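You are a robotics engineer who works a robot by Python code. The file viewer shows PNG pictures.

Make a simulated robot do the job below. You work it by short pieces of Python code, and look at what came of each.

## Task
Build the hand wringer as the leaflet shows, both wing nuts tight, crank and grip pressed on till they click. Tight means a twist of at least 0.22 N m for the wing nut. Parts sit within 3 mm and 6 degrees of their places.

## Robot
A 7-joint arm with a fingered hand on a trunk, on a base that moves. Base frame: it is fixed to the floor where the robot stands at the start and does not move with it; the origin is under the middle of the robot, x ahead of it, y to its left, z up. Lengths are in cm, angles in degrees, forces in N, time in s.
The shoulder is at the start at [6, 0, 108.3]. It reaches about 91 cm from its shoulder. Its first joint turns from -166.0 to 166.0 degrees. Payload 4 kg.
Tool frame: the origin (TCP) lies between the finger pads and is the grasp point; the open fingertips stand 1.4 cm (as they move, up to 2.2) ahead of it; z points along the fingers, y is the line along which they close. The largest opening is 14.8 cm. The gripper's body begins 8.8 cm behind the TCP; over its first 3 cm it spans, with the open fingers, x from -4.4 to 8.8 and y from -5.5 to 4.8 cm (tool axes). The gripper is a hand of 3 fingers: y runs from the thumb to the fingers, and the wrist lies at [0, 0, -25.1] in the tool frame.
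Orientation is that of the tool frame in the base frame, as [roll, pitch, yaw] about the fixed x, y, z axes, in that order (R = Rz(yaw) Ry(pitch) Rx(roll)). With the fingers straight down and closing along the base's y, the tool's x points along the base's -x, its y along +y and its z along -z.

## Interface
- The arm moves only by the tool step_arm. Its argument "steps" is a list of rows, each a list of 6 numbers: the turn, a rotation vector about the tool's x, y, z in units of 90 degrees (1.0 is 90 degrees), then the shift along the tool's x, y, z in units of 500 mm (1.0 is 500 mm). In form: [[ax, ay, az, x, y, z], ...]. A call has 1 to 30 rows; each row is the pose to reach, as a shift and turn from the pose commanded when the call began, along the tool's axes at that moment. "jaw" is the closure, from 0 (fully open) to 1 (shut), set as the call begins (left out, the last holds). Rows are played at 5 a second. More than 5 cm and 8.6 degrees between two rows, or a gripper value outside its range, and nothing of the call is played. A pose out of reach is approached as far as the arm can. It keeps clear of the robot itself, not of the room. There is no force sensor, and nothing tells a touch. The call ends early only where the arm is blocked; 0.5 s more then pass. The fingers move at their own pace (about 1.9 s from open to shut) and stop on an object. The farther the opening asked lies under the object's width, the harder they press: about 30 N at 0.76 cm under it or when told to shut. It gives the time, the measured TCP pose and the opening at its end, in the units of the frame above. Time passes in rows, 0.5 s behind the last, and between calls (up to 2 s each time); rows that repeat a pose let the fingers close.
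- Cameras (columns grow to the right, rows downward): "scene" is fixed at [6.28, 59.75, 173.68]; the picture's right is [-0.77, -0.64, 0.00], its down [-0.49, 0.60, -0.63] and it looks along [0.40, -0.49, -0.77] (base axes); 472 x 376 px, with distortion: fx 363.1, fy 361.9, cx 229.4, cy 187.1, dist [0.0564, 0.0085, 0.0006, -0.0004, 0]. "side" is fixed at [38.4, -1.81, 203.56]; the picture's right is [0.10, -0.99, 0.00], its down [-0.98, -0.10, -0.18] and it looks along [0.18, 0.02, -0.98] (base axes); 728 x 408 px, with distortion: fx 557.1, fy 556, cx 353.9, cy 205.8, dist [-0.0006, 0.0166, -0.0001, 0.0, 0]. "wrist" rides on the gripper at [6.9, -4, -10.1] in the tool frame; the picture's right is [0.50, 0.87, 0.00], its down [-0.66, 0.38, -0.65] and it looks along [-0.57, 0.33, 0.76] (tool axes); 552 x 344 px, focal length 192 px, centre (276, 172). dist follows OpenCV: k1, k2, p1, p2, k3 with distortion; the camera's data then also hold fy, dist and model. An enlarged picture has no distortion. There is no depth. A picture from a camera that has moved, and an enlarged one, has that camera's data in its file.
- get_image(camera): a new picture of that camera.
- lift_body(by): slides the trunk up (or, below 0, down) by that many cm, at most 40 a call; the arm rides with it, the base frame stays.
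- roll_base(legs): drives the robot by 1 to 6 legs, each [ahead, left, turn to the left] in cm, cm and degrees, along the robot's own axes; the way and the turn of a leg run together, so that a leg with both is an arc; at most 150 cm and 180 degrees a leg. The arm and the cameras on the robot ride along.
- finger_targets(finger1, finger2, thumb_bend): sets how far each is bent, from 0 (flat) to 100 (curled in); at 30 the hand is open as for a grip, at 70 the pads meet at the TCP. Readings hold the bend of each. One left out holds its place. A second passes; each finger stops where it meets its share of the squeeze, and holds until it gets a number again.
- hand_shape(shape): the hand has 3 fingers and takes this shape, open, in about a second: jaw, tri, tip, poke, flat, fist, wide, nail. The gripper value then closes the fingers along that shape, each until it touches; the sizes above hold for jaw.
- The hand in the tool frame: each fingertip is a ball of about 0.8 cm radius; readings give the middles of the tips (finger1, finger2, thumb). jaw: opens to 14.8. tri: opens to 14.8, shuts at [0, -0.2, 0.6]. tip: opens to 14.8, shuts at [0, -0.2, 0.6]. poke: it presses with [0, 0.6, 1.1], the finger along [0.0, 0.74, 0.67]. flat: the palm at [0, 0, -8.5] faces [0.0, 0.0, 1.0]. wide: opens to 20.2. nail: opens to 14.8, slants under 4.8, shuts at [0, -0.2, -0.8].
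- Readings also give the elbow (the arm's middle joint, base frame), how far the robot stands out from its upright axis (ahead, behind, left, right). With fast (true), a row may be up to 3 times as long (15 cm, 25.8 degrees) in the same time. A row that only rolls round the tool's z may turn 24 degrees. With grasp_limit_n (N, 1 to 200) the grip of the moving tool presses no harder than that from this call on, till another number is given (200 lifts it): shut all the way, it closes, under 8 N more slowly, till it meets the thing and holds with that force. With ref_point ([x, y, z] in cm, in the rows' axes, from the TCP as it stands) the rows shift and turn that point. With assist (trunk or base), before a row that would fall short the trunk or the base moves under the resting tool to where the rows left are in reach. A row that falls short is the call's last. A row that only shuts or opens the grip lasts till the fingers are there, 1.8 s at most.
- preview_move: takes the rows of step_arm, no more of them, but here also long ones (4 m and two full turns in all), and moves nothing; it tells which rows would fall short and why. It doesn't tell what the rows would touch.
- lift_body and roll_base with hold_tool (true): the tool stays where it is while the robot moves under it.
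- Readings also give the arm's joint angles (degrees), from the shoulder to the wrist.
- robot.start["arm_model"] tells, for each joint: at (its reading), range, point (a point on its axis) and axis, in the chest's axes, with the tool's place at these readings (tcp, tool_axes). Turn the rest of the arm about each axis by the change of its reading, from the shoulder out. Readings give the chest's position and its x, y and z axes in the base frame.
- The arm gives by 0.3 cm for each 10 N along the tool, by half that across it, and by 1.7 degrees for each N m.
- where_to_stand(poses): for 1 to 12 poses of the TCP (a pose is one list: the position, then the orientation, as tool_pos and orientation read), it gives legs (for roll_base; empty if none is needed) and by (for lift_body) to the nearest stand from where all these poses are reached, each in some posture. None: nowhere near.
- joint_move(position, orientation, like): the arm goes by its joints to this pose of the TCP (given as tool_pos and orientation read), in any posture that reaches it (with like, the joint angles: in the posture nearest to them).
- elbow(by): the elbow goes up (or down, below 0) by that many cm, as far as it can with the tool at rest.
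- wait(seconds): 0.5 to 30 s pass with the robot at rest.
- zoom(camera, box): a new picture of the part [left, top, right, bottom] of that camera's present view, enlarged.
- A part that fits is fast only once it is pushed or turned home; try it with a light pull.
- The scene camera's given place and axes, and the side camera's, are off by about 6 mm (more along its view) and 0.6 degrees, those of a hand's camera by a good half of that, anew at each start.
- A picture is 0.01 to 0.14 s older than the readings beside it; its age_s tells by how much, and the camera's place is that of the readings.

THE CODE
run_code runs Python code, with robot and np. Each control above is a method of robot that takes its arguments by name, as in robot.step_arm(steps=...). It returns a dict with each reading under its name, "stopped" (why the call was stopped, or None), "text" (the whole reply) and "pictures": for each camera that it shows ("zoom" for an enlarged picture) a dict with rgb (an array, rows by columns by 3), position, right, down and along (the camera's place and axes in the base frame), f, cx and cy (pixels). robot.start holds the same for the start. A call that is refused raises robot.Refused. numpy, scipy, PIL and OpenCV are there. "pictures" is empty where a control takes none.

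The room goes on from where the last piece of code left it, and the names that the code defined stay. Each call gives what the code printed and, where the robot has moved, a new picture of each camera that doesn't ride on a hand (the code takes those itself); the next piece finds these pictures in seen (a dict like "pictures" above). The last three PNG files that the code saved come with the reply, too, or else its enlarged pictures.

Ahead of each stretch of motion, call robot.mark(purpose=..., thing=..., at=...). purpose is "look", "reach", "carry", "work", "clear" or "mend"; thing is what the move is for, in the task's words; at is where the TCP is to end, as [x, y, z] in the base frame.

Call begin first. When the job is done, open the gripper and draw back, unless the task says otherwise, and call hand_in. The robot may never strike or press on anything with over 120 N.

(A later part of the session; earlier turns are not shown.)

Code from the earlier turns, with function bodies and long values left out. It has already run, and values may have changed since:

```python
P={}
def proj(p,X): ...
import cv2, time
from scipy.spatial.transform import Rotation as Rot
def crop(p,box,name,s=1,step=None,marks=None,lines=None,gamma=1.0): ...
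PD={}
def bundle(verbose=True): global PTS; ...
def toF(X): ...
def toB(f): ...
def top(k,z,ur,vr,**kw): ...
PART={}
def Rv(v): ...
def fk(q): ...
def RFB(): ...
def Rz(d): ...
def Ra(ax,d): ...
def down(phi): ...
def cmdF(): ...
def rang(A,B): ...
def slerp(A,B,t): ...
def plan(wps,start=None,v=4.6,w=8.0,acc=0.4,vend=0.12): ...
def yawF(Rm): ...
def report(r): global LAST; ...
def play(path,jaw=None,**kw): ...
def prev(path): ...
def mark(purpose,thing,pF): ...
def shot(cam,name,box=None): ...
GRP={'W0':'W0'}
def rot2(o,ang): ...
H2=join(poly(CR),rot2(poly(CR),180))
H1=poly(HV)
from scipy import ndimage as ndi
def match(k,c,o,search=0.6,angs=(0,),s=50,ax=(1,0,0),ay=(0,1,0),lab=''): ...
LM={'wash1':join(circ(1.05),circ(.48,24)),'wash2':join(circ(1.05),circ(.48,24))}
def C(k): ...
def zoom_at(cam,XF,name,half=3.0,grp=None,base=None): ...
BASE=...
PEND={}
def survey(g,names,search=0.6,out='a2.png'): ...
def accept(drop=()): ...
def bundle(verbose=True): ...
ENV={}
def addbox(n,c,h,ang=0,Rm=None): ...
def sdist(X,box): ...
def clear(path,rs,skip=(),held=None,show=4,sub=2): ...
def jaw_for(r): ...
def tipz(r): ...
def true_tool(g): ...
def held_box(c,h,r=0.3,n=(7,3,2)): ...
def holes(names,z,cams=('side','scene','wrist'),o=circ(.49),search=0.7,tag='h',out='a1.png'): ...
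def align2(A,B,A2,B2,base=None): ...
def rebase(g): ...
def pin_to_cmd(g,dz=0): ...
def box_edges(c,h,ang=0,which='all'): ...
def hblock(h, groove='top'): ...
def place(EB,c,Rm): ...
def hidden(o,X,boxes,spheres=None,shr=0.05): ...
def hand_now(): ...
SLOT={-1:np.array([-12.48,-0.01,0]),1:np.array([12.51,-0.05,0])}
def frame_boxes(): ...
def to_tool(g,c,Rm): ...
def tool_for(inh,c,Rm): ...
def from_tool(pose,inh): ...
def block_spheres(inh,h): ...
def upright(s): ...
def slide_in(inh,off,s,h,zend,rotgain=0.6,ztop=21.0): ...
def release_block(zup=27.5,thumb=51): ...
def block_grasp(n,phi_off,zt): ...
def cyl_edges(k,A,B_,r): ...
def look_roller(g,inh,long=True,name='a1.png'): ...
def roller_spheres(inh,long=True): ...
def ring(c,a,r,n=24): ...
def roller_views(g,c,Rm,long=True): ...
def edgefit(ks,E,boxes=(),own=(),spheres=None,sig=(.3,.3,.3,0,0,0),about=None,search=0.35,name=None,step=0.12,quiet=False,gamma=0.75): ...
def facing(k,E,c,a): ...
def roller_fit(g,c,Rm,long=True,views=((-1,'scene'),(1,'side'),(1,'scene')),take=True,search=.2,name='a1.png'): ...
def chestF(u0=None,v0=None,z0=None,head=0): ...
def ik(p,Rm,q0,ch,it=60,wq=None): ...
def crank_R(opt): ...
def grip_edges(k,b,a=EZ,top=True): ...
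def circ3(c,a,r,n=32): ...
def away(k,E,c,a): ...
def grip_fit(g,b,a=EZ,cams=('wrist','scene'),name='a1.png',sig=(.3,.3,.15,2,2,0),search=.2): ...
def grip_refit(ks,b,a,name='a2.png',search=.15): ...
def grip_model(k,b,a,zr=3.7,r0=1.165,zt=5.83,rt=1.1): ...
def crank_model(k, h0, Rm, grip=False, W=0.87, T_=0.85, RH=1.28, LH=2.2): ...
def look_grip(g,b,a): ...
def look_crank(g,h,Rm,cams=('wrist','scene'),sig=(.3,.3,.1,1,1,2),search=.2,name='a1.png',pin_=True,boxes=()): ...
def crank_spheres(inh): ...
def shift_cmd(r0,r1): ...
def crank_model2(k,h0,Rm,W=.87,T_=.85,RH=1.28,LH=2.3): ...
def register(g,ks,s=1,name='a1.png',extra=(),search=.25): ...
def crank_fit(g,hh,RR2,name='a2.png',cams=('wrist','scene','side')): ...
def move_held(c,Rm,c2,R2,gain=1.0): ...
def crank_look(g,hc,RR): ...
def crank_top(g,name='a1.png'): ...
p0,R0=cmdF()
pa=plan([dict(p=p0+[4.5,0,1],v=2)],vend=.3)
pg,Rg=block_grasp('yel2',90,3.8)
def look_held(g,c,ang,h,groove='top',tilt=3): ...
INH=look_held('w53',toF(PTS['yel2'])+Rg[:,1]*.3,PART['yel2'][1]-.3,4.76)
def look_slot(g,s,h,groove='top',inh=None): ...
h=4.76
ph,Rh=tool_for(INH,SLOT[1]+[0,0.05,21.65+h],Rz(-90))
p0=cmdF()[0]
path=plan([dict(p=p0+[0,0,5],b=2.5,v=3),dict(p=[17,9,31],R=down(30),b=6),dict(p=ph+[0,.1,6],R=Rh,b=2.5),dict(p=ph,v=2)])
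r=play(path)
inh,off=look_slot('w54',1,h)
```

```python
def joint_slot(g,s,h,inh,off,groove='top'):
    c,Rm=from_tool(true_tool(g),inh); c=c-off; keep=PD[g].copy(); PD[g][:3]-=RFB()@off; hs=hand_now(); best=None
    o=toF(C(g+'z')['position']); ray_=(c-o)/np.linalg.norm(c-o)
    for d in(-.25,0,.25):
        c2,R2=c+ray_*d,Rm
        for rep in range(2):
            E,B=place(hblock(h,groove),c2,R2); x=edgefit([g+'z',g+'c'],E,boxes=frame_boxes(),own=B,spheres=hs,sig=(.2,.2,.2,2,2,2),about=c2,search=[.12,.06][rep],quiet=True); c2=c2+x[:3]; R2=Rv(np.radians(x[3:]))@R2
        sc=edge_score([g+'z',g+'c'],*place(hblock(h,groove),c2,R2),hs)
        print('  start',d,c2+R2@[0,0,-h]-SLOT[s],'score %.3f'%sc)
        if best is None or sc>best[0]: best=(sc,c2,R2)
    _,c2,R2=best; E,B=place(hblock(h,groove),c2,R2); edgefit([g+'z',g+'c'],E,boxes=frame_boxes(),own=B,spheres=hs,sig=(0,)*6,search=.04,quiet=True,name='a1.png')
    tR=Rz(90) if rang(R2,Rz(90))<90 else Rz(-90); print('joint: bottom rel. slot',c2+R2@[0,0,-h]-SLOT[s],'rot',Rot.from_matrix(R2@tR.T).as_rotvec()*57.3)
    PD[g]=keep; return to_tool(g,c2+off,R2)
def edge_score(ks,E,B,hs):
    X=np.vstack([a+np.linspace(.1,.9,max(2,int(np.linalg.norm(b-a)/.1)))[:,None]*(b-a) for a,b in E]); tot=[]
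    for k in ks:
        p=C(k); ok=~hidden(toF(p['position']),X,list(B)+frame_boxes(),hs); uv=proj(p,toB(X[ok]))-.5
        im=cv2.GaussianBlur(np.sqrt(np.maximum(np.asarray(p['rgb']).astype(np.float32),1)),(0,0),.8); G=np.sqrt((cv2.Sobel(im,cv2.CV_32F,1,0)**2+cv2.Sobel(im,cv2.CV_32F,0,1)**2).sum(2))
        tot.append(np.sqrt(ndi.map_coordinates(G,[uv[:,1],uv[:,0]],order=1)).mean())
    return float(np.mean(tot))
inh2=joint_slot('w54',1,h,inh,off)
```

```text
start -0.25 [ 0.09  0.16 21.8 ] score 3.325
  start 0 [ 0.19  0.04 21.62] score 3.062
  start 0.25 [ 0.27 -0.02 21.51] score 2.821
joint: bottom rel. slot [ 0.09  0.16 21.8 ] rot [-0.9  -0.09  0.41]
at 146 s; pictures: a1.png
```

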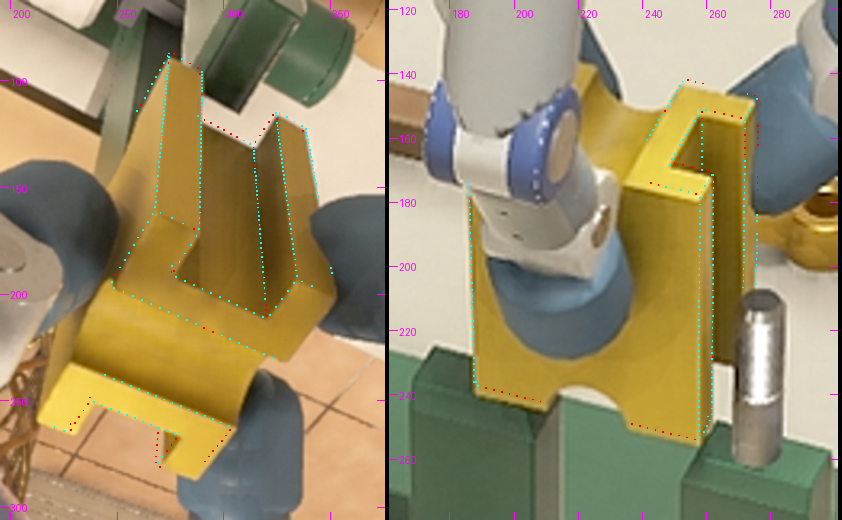

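```python
true_tool_last=true_tool('w54')
w=slide_in(inh2,off+np.array([0.03,0,0.05]),1,h,15.5); path=plan(w); print(path[2][0])
r=play(path)
def check_block(g,inh,h,groove='top'):
    shot('wrist',g); GRP[g]=g; pin_to_cmd(g); c,Rm=from_tool(true_tool(g),inh)
    zoom_at('wrist',c,g+'z',half=4.5,grp=g,base=P[g]); E,B=place(hblock(h,groove),c,Rm)
    x=edgefit([g+'z'],E,boxes=frame_boxes(),own=B,spheres=hand_now(),sig=(.2,.2,.3,3,3,3),about=c,search=.15,name='a1.png')
    zoom_at('scene',c-[0,0,2],g+'c',half=6,base=BASE['scene']); crop(g+'c',[100,60,380,320],'a2.png',s=2.2)
check_block('w55',inh2,h)
```

```text
[13.35 -0.18 24.03]
t 148.7 stopped None | cmd [13.35 -0.18 15.5 ] phi 0.0 | read-cmd [ 0.16  0.06 -0.03] [-0.04  0.03 -0.23]
   open 2.45 fingers bend [64.0, 65.0, 62.0] tips [[1.49, 1.02, 0.61], [-1.48, 1.14, 0.45], [0.01, -2.65, 0.77]]
   q [-32.8, 25.1, -40.2, 123.4, 25.1, 39.3, 65.5] elbowF [  4.85 -21.72  63.29] chest [18.03, -19.85, 114.16]
fit [ 0.   -0.03  0.01  0.51  0.14 -0.03] sd [0.04 0.09 0.12 0.97 0.61 0.92] n 124
at 149 s; pictures: scene, side, a1.png, a2.png
```

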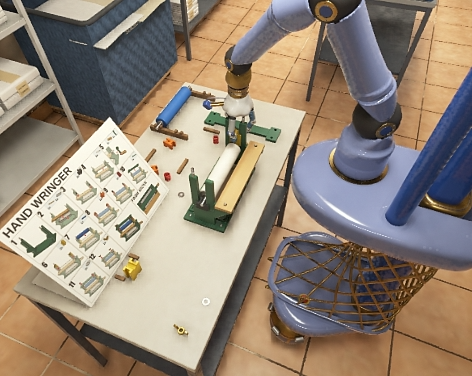

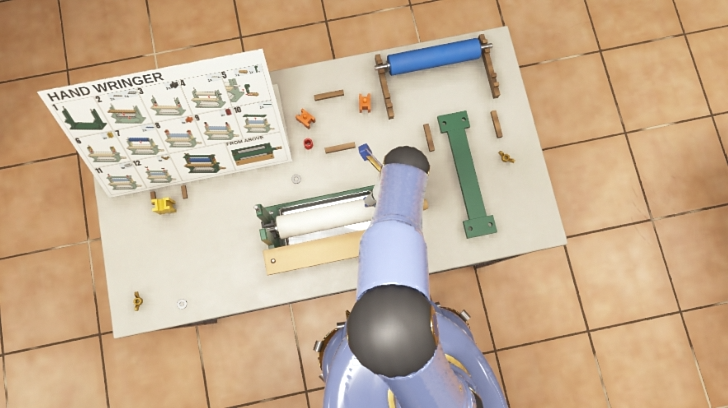

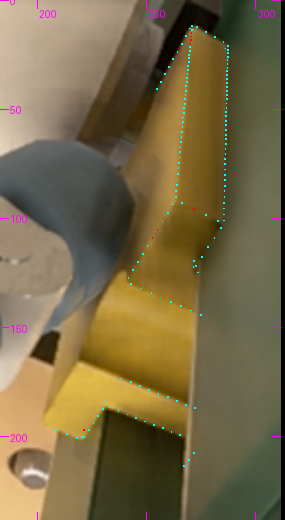

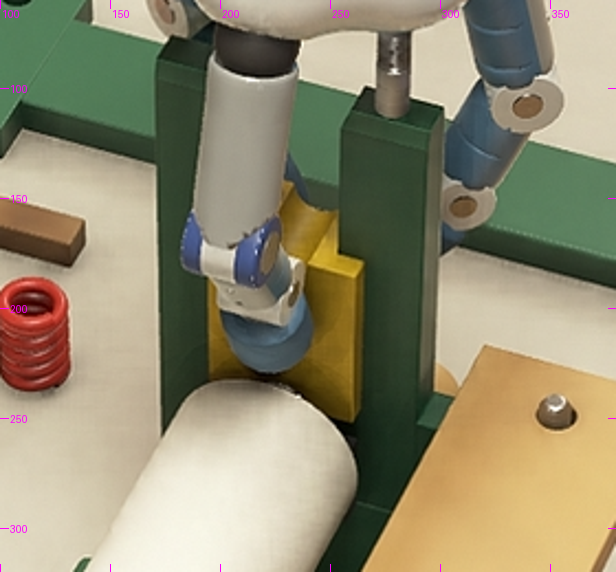

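```python
def release_block(thing,zup=27.5,thumb=51,f=65):
    p0,R0=cmdF(); mark('clear',thing,[p0[0],p0[1],zup])
    r=robot.finger_targets(finger1=f,finger2=f,thumb_bend=thumb); report(r)
    return [dict(p=p0+R0[:,1]*0.55,v=.35,b=.05),dict(p=p0+R0[:,1]*0.6+[0,0,.3],v=.3,b=.1),dict(p=p0+R0[:,1]*0.6+[0,0,zup-p0[2]],b=2.5,v=3.5)]
w=release_block('yellow spacer')
addbox('yelR',SLOT[1]+[0,0,13.25],[1.88,1.26,2.38],90)
c=toF(PTS['yel1']); R0_=down(PART['yel1'][1]-.3+90); Rg=Ra(R0_[:,1],20)@R0_; print(Rg[:,2])
pg=np.array([c[0],c[1],3.05])+Rg[:,1]*1.5-Rg[:,2]*.65
path=plan(w+[dict(p=[-16,5,30],R=slerp(cmdF()[1],Rg,.75),b=8),dict(p=pg+[3,-1,14],R=Rg,b=5),dict(p=pg+[0,0,6],b=2),dict(p=pg+[0,0,3.8])])
clear(path[3:],[1.7,1.7,4.3],show=5); clear([(pg,Rg)],[1.7,1.7,4.3]); prev(path+[(pg,Rg)]);
```

```text
t 149.8 stopped None | cmd [13.35 -0.18 15.5 ] phi 0.0 | read-cmd [ 0.29  0.08 -0.05] [ 0.16  0.03 -0.23]
   open 3.75 fingers bend [65.0, 65.0, 52.0] tips [[1.46, 0.82, 0.61], [-1.53, 0.82, 0.64], [-0.02, -4.28, 0.66]]
   q [-32.8, 25.1, -40.4, 123.4, 24.9, 39.3, 65.6] elbowF [  5.07 -22.09  63.29] chest [18.06, -19.92, 114.16]
[-0.34  0.02 -0.94]
clear: [('postFR', (0.78, 'f2', 0)), ('postBR', (0.78, 'f1', 0)), ('studR', (0.98, 'f2', 1)), ('yel1', (1.19, 'f2', 18)), ('yelR', (2.48, 'f2', 0))] | max wrist dist 62.9
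clear: [('yel1', (0.16, 'f1', 0)), ('table', (1.77, 'f2', 0)), ('stk4', (1.85, 'f2', 0)), ('stk3', (1.86, 'f1', 0))] | max wrist dist 63.1
23 rows; every row is in reach
fingertips at the last pose, as now bent (base frame): [[57.8, 43.6, 83.8], [58.5, 40.8, 82.8], [53.2, 41.0, 83.2]]
at 150 s; pictures: scene, side
```

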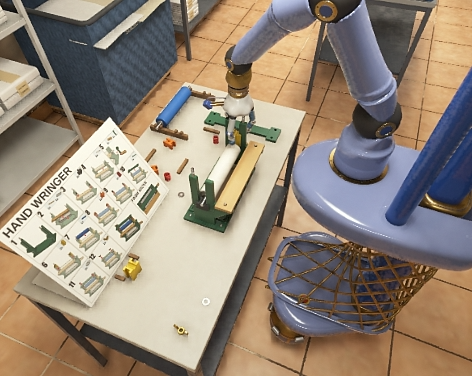

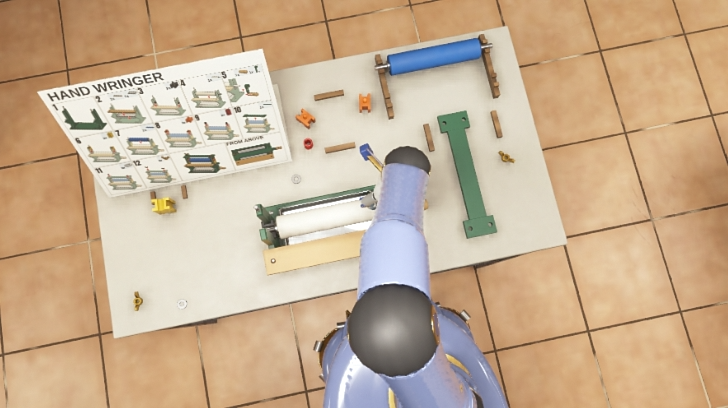

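```python
mark('reach','yellow spacer',pg)
r=play(path)
def seat(g,s,ztop,h,groove='top',name='a3.png',cams=('scene','side')):
    c=SLOT[s]+[0,0,ztop]
    for cam in cams: zoom_at(cam,c-[0,0,h/2],g+cam,half=4,base=BASE[cam])
    E,B=place(hblock(h,groove),c,Rz(90)); x=edgefit([g+cam for cam in cams],E,boxes=frame_boxes(),own=B,sig=(.1,.1,.4,1,1,1),search=.2,name=name); return x
seat('s56',1,15.63,4.76)
survey('w56',['yel1','wash1','wash2'],out='a2.png')
```

```text
t 155.3 stopped None | cmd [-34.91  12.65   7.46] phi 86.6 | read-cmd [ 0.09 -0.06 -0.06] [-0.01 -0.2  -0.26]
   open 3.96 fingers bend [65.0, 65.0, 51.0] tips [[1.57, 0.86, 0.62], [-1.53, 0.82, 0.64], [0.02, -4.44, 0.61]]
   q [-42.8, 68.2, -11.8, 51.1, 33.1, 51.6, 24.2] elbowF [ -9.3  -12.96  43.  ] chest [18.03, -19.87, 114.13]
fit [-0.05 -0.    0.01 -0.06  0.04  0.02] sd [0.02 0.02 0.09 0.51 0.41 0.4 ] n 300
at 155 s; pictures: scene, side, a3.png, a2.png
```

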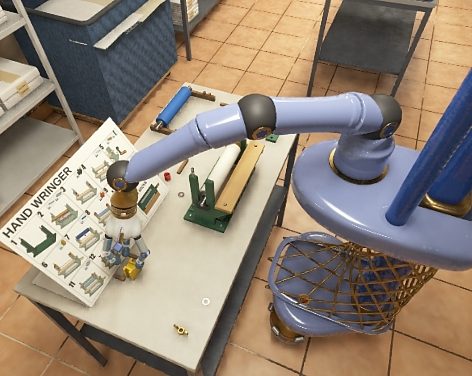

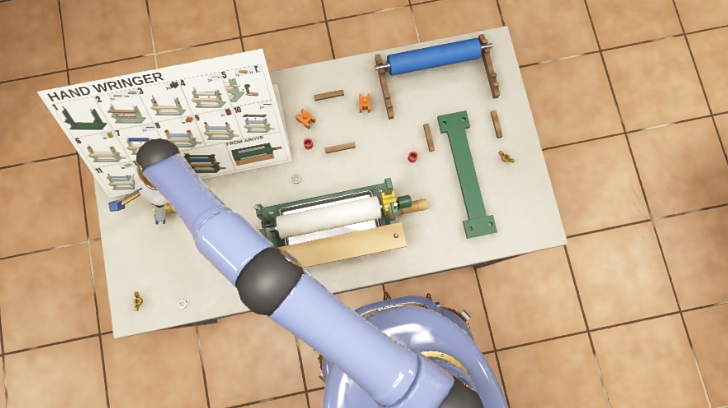

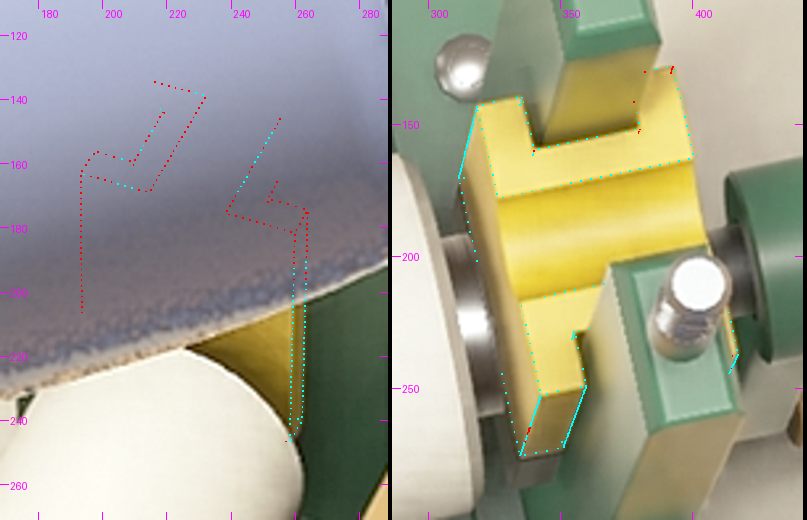

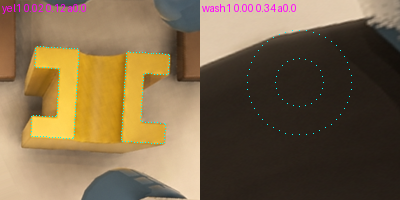

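```python
PEND.clear(); pin_to_cmd('w56'); c=toF(PTS['yel1']); c[2]=4.76; ang=PART['yel1'][1]-.3
E,B=place(hblock(4.76),c,Rz(ang)); x=edgefit(['w56_yel1'],E,own=B,spheres=hand_now(),sig=(.3,.3,.08,0,0,1),about=c,search=.2,name='a2.png')
c=c+x[:3]; ang+=x[5]; R0_=down(ang+90); Rg=Ra(R0_[:,1],20)@R0_
Rerr=true_tool('w56')[1]@cmdF()[1].T; Rg=Rerr.T@Rg
pg=np.array([c[0],c[1],c[2]-1.75])+Rg[:,1]*1.5-Rg[:,2]*.65
r=play(plan([dict(p=pg+[0,0,.3],R=Rg,v=1.2,b=.2),dict(p=pg-Rg[:,1]*.3,v=.3)]))
r=robot.finger_targets(thumb_bend=66); report(r)
INH=look_held('w57',c+Rg[:,1]*.3,ang,4.76)
```

```text
fit [-0.1   0.07  0.06 -0.    0.   -0.04] sd [0.01 0.01 0.06 0.   0.   0.34] n 347
t 156.8 stopped None | cmd [-35.03  12.43   3.68] phi 86.6 | read-cmd [ 0.15  0.07 -0.02] [ 0.19 -0.12 -0.07]
   open 3.96 fingers bend [65.0, 65.0, 51.0] tips [[1.57, 0.86, 0.62], [-1.53, 0.82, 0.64], [0.02, -4.44, 0.61]]
   q [-42.6, 72.0, -10.8, 50.0, 33.4, 48.8, 23.4] elbowF [ -9.55 -12.44  40.94] chest [18.03, -19.87, 114.13]
t 158.0 stopped None | cmd [-35.03  12.43   3.68] phi 86.6 | read-cmd [ 0.12  0.07 -0.02] [ 0.19 -0.12 -0.07]
   open 2.66 fingers bend [64.0, 65.0, 62.0] tips [[1.5, 0.95, 0.61], [-1.55, 0.95, 0.61], [-0.04, -2.74, 0.9]]
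   q [-42.6, 72.0, -10.8, 49.9, 33.4, 48.9, 23.5] elbowF [ -9.55 -12.44  40.94] chest [18.03, -19.87, 114.13]
fit [-0.   -0.    0.01  0.03 -0.02  0.03] sd [0.02 0.03 0.07 0.54 0.41 0.43] n 294
in hand [ 0.56 -0.98 -1.04] tilt in F [0.05 0.02]
at 158 s; pictures: scene, side, a2.png, a1.png
```

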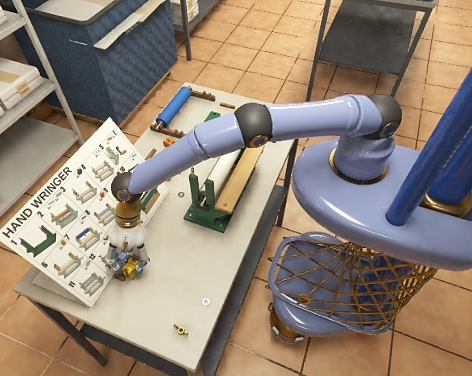

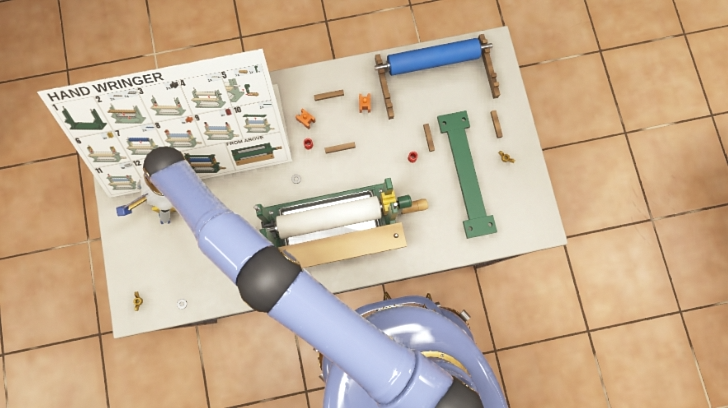

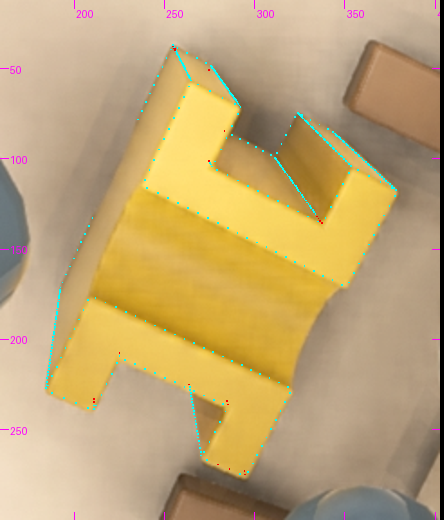

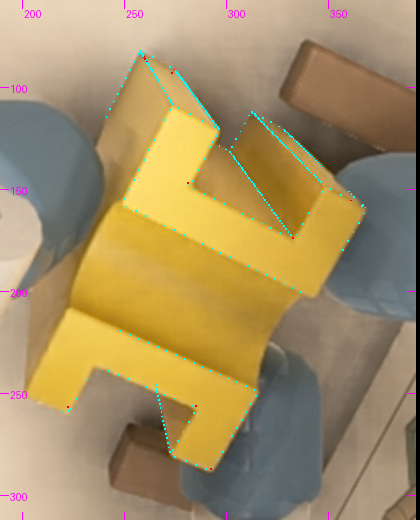

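```python
ENV.pop('yel1'); h=4.76
ph,Rh=tool_for(INH,SLOT[-1]+[-0.12,-0.05,21.65+h],Rz(-90)); mark('carry','yellow spacer',ph-[0,0,10.8])
p0,R0=cmdF()
path=plan([dict(p=p0+[0,0,5],b=2.5,v=3),dict(p=[-24,4,30],R=slerp(R0,Rh,.7),b=6),dict(p=ph+[0,-.1,6],R=Rh,b=2.5),dict(p=ph,v=2)])
clear(path[1:],[1.8,1.8,2.85],held=block_spheres(INH,h)); clear([(ph-[0,0,10.9],Rh)],[1.8,1.8,2.85],show=6); prev(path+[(ph-[0,0,10.9],Rh)])
r=play(path)
inh,off=look_slot('w58',-1,h)
inh2=joint_slot('w58',-1,h,inh,off)
```

```text
clear: [('studL', (0.33, 'held', 14)), ('postFL', (0.64, 'held', 14)), ('postBL', (0.64, 'held', 14)), ('stk3', (3.59, 'held', 0))] | max wrist dist 62.4
clear: [('white', (-0.39, 'f2', 0)), ('postBL', (0.17, 'f1', 0)), ('postFL', (0.22, 'f2', 0)), ('studL', (0.97, 'palm', 0)), ('blkL', (1.61, 'f2', 0)), ('board', (1.68, 'f2', 0))] | max wrist dist 37.5
17 rows; every row is in reach
fingertips at the last pose, as now bent (base frame): [[54.0, 15.3, 94.5], [51.3, 14.4, 93.5], [51.6, 18.5, 93.7]]
t 161.7 stopped None | cmd [-11.62  -0.22  25.24] phi 0.8 | read-cmd [ 0.06 -0.09  0.02] [ 0.14 -0.06  0.07]
   open 2.45 fingers bend [66.0, 65.0, 62.0] tips [[1.42, 0.79, 0.61], [-1.5, 0.8, 0.61], [0.06, -2.9, 0.85]]
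   q [-95.1, 20.8, -64.7, 118.7, 12.7, 35.7, 114.3] elbowF [ -1.49 -35.37  64.85] chest [18.02, -19.88, 114.19]
fit [-0.01 -0.01 -0.02  0.01 -0.38  0.07] sd [0.03 0.02 0.07 0.52 0.62 0.59] n 195
fit [-0.01 -0.13  0.03 -0.    0.    0.  ] sd [0.03 0.01 0.11 0.   0.   0.  ] n 194
block bottom rel. slot [-0.01  0.13 21.57] rot [ 0.51 -3.4  -0.49] | scene check [ 0.06 -0.01  0.01]
  start -0.25 [ 0.02  0.13 21.62] score 2.923
  start 0 [ 0.05  0.13 21.15] score 3.430
  start 0.25 [ 0.06  0.14 21.01] score 3.569
joint: bottom rel. slot [ 0.06  0.14 21.01] rot [ 1.38 -3.19 -0.36]
at 162 s; pictures: scene, side, a2.png, a1.png
```

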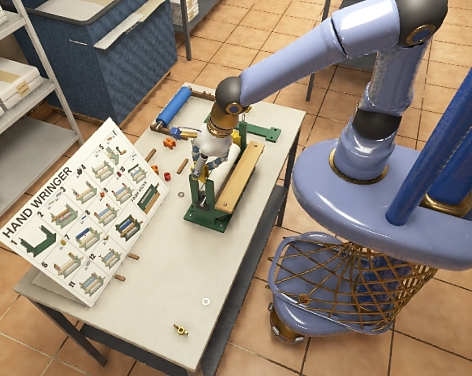

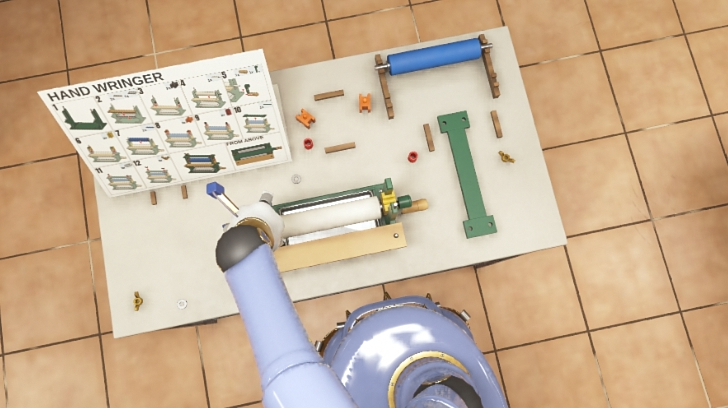

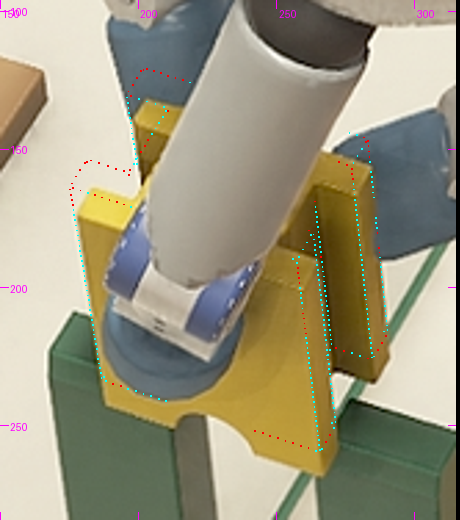

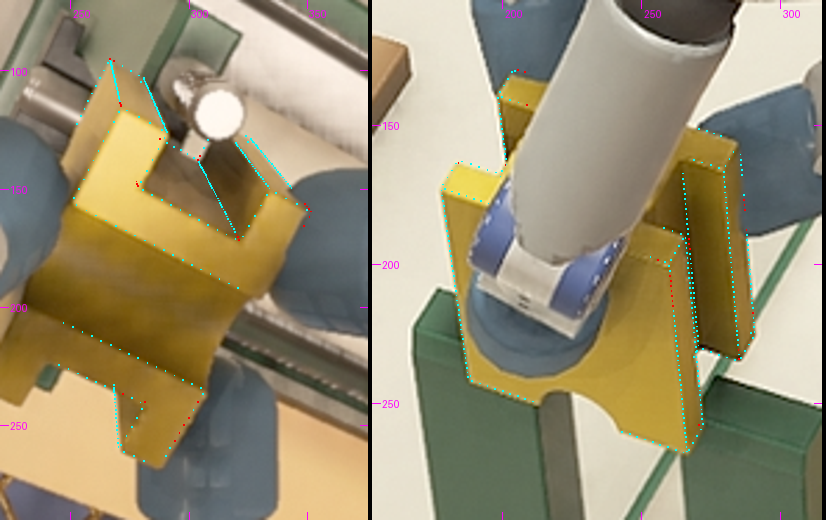

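```python
true_tool_last=true_tool('w58')
w=slide_in(inh2,off,-1,h,15.45,rotgain=.9); path=plan(w); print(np.array([q[0] for q in path[:3]])); clear(path[-1:],[1.7,1.7,2.9],show=5)
r=play(path)
check_block('w59',inh2,h)
```

```text
[[-11.5   -0.25  25.29]
 [-11.46  -0.26  24.95]
 [-11.46  -0.26  24.47]]
clear: [('postBL', (0.3, 'f1', 0)), ('postFL', (0.31, 'f2', 0)), ('white', (0.69, 'f2', 0)), ('studL', (1.58, 'palm', 0)), ('board', (2.3, 'f2', 0))] | max wrist dist 37.1
t 164.2 stopped None | cmd [-11.46  -0.26  15.45] phi 1.1 | read-cmd [ 0.26 -0.09 -0.15] [ 0.25 -0.11  0.11]
   open 2.49 fingers bend [66.0, 65.0, 62.0] tips [[1.42, 0.79, 0.61], [-1.5, 0.8, 0.61], [0.06, -2.9, 0.85]]
   q [-74.4, 27.5, -43.1, 125.2, 30.3, 19.0, 99.0] elbowF [ -4.6  -30.42  62.62] chest [18.03, -19.87, 114.19]
fit [ 0.02  0.01  0.04 -0.21  0.4   0.2 ] sd [0.04 0.04 0.15 0.78 0.7  0.8 ] n 135
at 164 s; pictures: scene, side, a1.png, a2.png
```

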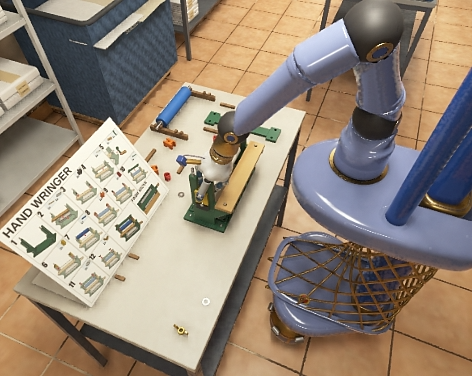

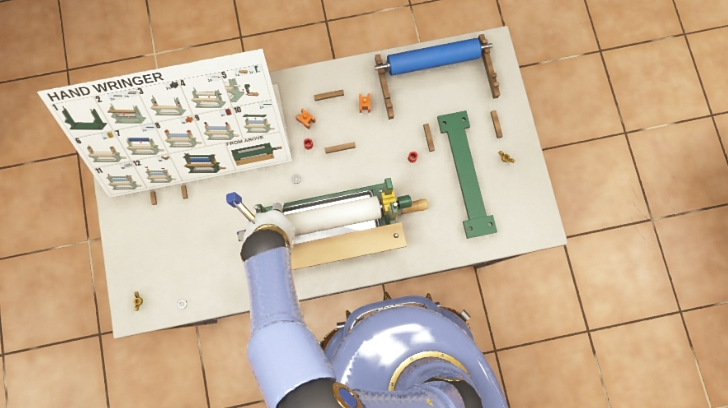

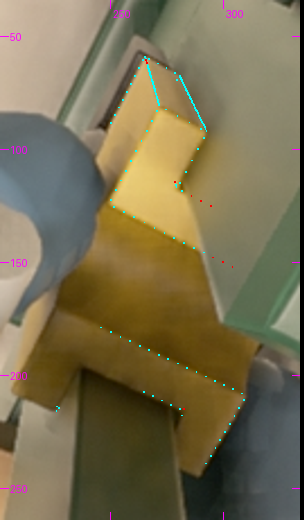

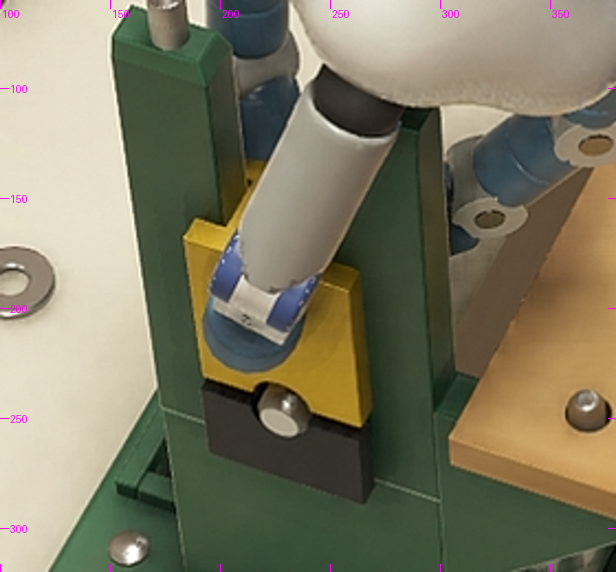

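```python
import inspect
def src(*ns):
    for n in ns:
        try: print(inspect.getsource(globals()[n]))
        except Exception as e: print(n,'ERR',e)
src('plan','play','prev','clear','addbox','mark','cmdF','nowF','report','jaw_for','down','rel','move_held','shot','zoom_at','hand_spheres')
```

```text
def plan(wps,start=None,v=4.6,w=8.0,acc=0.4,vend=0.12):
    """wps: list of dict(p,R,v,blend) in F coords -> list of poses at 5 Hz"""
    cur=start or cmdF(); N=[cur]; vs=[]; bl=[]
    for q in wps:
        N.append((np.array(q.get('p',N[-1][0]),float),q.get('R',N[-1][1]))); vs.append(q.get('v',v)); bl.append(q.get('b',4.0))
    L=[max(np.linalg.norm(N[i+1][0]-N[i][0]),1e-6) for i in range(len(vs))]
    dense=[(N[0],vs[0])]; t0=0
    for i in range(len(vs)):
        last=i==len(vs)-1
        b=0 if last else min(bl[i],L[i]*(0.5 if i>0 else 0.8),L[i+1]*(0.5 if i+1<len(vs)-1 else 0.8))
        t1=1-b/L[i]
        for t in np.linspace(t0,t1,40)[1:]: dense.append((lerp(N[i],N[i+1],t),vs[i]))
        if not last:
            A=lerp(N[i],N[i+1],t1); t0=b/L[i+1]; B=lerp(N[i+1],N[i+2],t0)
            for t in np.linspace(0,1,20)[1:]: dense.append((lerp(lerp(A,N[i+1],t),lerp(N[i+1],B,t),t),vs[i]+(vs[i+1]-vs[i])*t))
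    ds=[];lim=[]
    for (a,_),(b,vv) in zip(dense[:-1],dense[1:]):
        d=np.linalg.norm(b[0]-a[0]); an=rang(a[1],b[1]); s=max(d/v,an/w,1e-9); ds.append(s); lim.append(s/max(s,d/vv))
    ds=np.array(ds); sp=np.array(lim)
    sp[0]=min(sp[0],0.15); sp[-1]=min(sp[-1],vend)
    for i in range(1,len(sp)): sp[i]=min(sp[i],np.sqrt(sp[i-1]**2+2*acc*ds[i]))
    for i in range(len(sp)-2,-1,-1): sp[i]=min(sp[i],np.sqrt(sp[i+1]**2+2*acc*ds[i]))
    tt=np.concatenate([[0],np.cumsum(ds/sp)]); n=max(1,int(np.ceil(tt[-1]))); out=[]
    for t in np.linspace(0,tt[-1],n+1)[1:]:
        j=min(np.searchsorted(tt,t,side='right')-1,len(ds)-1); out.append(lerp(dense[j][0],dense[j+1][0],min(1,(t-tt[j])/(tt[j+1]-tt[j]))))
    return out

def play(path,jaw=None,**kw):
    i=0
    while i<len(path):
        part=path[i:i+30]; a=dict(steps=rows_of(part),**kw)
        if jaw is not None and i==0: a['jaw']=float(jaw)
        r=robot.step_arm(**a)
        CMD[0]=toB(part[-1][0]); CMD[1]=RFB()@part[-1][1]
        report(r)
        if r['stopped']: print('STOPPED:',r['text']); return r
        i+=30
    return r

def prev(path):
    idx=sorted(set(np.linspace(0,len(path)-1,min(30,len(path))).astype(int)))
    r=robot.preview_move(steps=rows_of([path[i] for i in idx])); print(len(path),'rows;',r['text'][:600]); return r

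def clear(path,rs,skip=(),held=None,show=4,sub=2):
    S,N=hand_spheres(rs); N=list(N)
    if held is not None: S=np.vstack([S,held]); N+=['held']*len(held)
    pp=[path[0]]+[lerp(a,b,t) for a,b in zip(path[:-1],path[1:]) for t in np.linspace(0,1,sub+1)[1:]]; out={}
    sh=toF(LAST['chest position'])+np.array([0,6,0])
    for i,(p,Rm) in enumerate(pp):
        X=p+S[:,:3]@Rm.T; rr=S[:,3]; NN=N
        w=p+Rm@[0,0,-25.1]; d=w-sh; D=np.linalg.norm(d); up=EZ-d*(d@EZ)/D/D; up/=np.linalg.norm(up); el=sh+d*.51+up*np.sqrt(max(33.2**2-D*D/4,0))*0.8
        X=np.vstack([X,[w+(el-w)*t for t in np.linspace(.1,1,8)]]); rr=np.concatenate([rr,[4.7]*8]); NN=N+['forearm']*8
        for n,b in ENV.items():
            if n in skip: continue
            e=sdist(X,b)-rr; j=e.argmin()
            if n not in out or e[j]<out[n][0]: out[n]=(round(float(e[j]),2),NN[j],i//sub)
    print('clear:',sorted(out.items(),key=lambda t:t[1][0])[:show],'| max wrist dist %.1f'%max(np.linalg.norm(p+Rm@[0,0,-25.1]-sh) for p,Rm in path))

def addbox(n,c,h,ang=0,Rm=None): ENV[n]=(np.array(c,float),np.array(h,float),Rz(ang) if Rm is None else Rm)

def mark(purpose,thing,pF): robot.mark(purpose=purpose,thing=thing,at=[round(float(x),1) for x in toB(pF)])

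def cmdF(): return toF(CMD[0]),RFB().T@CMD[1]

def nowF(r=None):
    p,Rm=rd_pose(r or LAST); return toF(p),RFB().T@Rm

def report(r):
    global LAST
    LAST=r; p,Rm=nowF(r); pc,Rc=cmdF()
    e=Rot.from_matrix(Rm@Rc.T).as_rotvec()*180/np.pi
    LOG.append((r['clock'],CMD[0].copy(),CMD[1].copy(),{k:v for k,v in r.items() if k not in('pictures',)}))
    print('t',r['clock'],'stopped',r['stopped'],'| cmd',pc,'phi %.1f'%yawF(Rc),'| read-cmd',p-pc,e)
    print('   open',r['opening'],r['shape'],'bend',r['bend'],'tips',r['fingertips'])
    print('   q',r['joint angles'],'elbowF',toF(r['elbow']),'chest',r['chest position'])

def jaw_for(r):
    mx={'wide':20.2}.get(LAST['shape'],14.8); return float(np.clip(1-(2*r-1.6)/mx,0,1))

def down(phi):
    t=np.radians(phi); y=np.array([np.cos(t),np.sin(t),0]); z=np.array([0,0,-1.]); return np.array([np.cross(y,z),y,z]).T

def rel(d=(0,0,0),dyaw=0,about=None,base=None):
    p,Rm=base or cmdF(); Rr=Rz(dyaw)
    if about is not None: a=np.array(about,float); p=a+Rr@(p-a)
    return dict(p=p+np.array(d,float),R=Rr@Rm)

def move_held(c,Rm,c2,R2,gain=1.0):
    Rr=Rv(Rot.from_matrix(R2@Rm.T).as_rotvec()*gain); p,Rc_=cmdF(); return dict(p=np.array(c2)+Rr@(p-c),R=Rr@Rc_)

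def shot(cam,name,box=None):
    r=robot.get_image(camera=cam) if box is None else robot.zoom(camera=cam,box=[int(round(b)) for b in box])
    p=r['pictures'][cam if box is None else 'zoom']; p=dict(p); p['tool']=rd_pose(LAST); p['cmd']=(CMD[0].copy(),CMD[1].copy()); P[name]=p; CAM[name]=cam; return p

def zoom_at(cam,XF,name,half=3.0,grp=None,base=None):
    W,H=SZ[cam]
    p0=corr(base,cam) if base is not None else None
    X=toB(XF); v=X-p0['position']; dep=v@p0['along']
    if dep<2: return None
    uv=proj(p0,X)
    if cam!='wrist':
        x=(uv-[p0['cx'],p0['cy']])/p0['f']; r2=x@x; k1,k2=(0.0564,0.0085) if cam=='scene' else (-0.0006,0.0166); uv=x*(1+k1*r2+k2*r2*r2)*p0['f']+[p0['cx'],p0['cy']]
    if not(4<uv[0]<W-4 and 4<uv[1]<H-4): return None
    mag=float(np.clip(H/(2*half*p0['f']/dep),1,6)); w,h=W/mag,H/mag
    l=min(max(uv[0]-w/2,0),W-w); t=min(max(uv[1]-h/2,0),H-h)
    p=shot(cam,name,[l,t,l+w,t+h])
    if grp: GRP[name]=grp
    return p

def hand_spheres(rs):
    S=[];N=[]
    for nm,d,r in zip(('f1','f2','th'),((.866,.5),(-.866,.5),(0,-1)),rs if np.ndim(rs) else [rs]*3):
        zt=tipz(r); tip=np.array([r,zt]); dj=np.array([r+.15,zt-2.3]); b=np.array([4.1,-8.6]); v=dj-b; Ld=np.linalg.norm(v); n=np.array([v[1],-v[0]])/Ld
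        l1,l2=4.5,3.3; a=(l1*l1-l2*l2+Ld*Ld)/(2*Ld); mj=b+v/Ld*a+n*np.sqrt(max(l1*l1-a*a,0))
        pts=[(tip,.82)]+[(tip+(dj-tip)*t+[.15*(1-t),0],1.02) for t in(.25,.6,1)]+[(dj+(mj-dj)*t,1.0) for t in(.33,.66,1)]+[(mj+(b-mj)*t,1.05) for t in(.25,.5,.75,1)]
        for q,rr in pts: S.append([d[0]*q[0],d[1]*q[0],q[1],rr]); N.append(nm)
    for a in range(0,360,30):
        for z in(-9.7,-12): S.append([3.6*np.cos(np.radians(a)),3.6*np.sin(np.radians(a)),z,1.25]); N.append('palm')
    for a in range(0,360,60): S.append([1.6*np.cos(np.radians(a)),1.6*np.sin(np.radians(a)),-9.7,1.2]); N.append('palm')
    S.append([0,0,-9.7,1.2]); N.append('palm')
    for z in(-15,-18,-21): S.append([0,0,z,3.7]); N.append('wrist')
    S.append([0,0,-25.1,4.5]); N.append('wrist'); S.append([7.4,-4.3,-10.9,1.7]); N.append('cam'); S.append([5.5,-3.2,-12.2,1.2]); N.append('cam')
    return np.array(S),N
at 164 s; pictures: none, as the robot has not moved
```

```python
p=shot('scene','n1c'); p2=shot('side','n1s'); p3=shot('wrist','n1w')
crop('n1c',[0,0,472,376],'a1.png',s=2.2); crop('n1s',[0,0,728,408],'a2.png',s=1.8); crop('n1w',[0,0,552,344],'a3.png',s=2)
print(ENV.keys()); print([k for k in P if 'eaf' in k or k[0]=='L']); print(cmdF()); print({k:toF(v) for k,v in PTS.items()}); print(PART); print(LM.keys())
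import os; print(os.listdir('.'))
```

```text
dict_keys(['table', 'plate', 'postFL', 'postBL', 'webL', 'studL', 'brkL', 'pinL', 'postFR', 'postBR', 'webR', 'studR', 'brkR', 'pinR', 'leaf', 'tray', 'org1', 'org2', 'org1peg', 'org2peg', 'spr1', 'spr2', 'blue', 'rackL', 'rackR', 'bar', 'nutA', 'nutB', 'stk1', 'stk2', 'stk3', 'stk4', 'sup1', 'sup2', 'board', 'blkL', 'blkR', 'white', 'hub', 'crarm', 'crgrip', 'yelR'])
[]
(array([-11.46,  -0.26,  15.45]), array([[-0.  ,  1.  , -0.05],
       [ 0.95,  0.02,  0.32],
       [ 0.32, -0.05, -0.95]]))
{'studL': array([-12.49,   2.32,  23.92]), 'studR': array([12.49, -2.32, 23.91]), 'pinL': array([-12.49,  -6.72,  13.13]), 'pinR': array([12.5 , -6.7 , 13.14]), 'scrLB': array([-12.46,   5.15,   1.26]), 'scrLF': array([-12.43,  -5.23,   1.26]), 'scrRB': array([12.48,  5.15,  1.26]), 'scrRF': array([12.49, -5.26,  1.25]), 'wash1': array([-5.66, 11.86,  0.19]), 'wash2': array([-35.23, -10.61,   0.21]), 'bh1': array([ 5.53, 10.94,  1.92]), 'barFL': array([30.15, 17.65,  1.14]), 'barFR': array([34.73, 17.65,  1.14]), 'barNL': array([30.13, -7.31,  1.14]), 'barNR': array([34.73, -7.32,  1.14]), 'crpin': array([-39.91,   4.35,   4.44]), 'nutA': array([-44.31,  -8.13,   1.14]), 'nutB': array([42.07,  6.9 ,  1.14]), 'spr1': array([-1.31, 19.07,  2.63]), 'spr2': array([21.27, 11.27,  2.63]), 'blk1': array([14.58, 14.22,  2.31]), 'blk2': array([44.02, -4.29,  2.31]), 'yel1': array([-35.22,  11.17,   4.74]), 'yel2': array([23.1 , 16.94,  4.77]), 'org1': array([-0.83, 25.06,  2.33]), 'org2': array([13.23, 26.04,  2.32]), 'postLF': array([-12.45,  -2.35,  21.05]), 'postRB': array([12.47,  2.33, 21.05]), 'ribLB': array([-9. ,  5.8,  1.7]), 'ribLF': array([-9.  , -5.93,  1.7 ]), 'ribRB': array([9.12, 5.8 , 1.7 ]), 'ribRF': array([ 9.12, -5.93,  1.7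 ]), 'crhub': array([-46.72,   0.93,   2.32])}
{'blk1': (array([14.57, 14.2 ,  2.37]), np.float64(20.965319609698494)), 'blk2': (array([43.96, -4.27,  2.35]), np.float64(23.507105687561793)), 'yel2': (array([23.06, 16.92,  4.84]), np.float64(-22.070924928960913)), 'yel1': (array([-35.14,  11.17,   4.71]), np.float64(-3.0663816666594124)), 'org2': (array([13.24, 26.04,  2.29]), np.float64(79.26720933151658)), 'org1': (array([-0.8 , 25.06,  2.29]), np.float64(-50.752284792295654))}
dict_keys(['wash1', 'wash2', 'barFL', 'barFR', 'barNL', 'barNR', 'bh1', 'blk1', 'blk2', 'yel1', 'yel2', 'org1', 'org2', 'postLF', 'postRB', 'ribLB', 'ribLF', 'ribRB', 'ribRF', 'studL', 'studR'])
['a1.png', 'now.json', 'cL.png', 'sR.png', '.link', 'cM.png', 'a3.png', 'a2.png', 'sT.png', '.new', 'cR.png', 'C0.png', '.mark', 'sB.png', 'cY.png', '.shown', 'z1.png', 'cH.png', 'sM.png', 'printed.txt', 'W0.png', 'w0.png', 'pics', 'z2.png', 'S0.png', 'sL.png', 'sH.png']
at 164 s; pictures: a1.png, a2.png, a3.png
```

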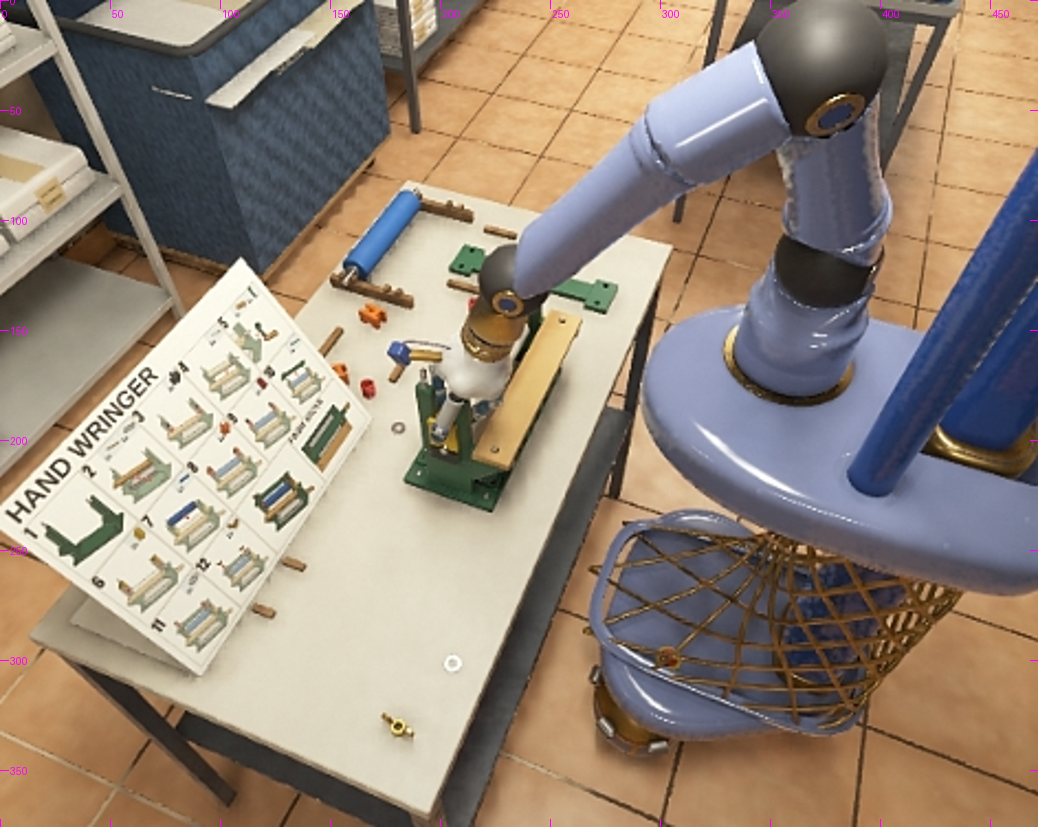

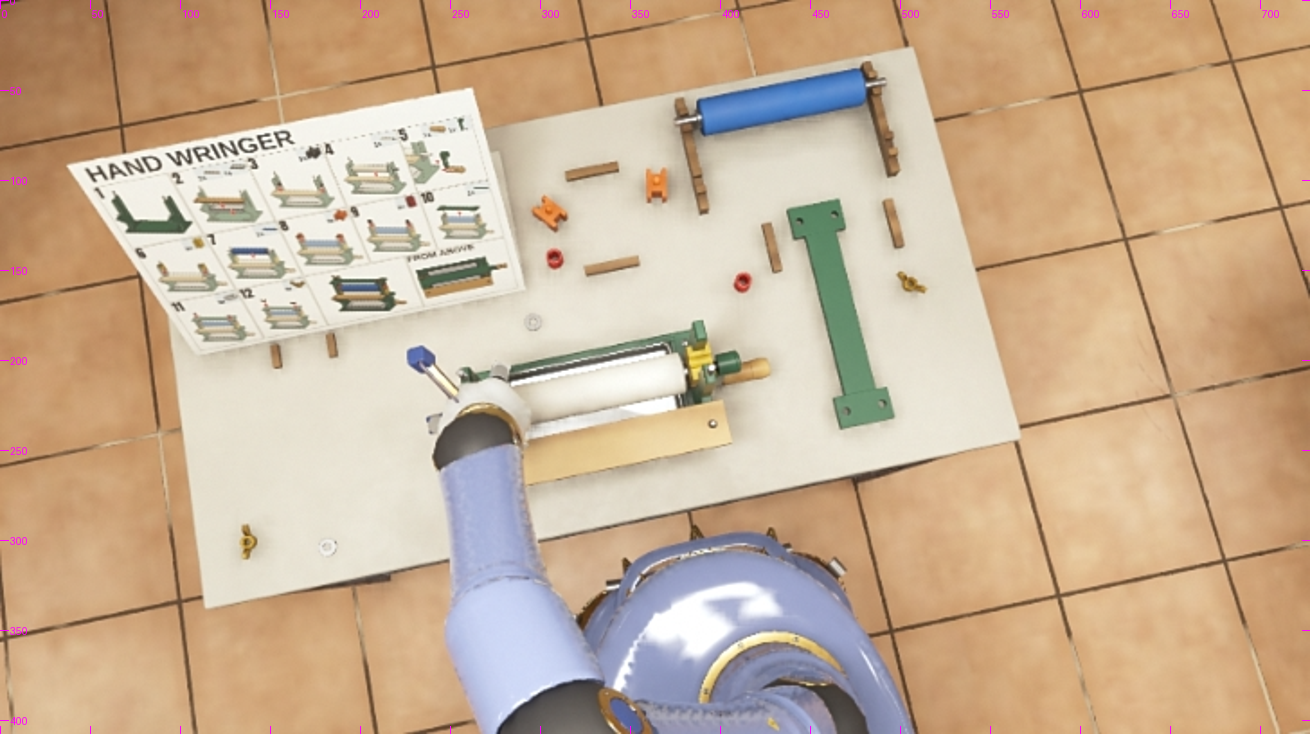

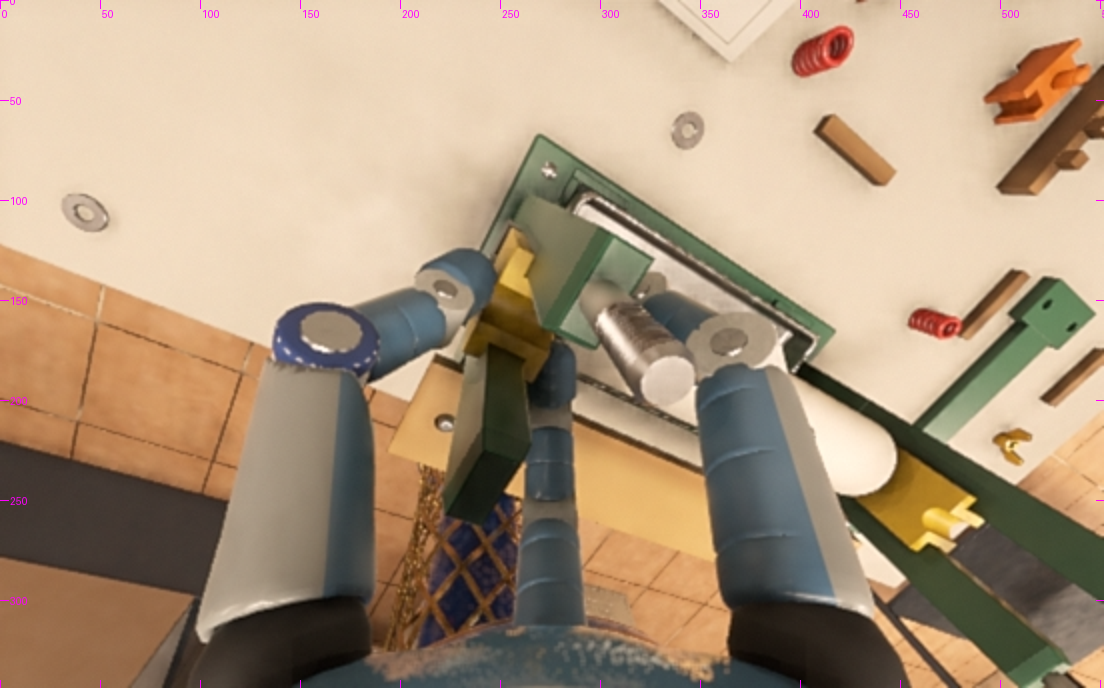

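```python
shot('scene','n1L1',[55,190,145,262]); shot('scene','n1L2',[105,155,180,215]); shot('scene','n1L3',[65,215,165,300])
crop('n1L1',[0,0,P['n1L1']['rgb'].shape[1],P['n1L1']['rgb'].shape[0]],'a1.png',s=2)
crop('n1L2',[0,0,P['n1L2']['rgb'].shape[1],P['n1L2']['rgb'].shape[0]],'a2.png',s=2)
crop('n1L3',[0,0,P['n1L3']['rgb'].shape[1],P['n1L3']['rgb'].shape[0]],'a3.png',s=2)
```

```text
at 164 s; pictures: a1.png, a2.png, a3.png
```

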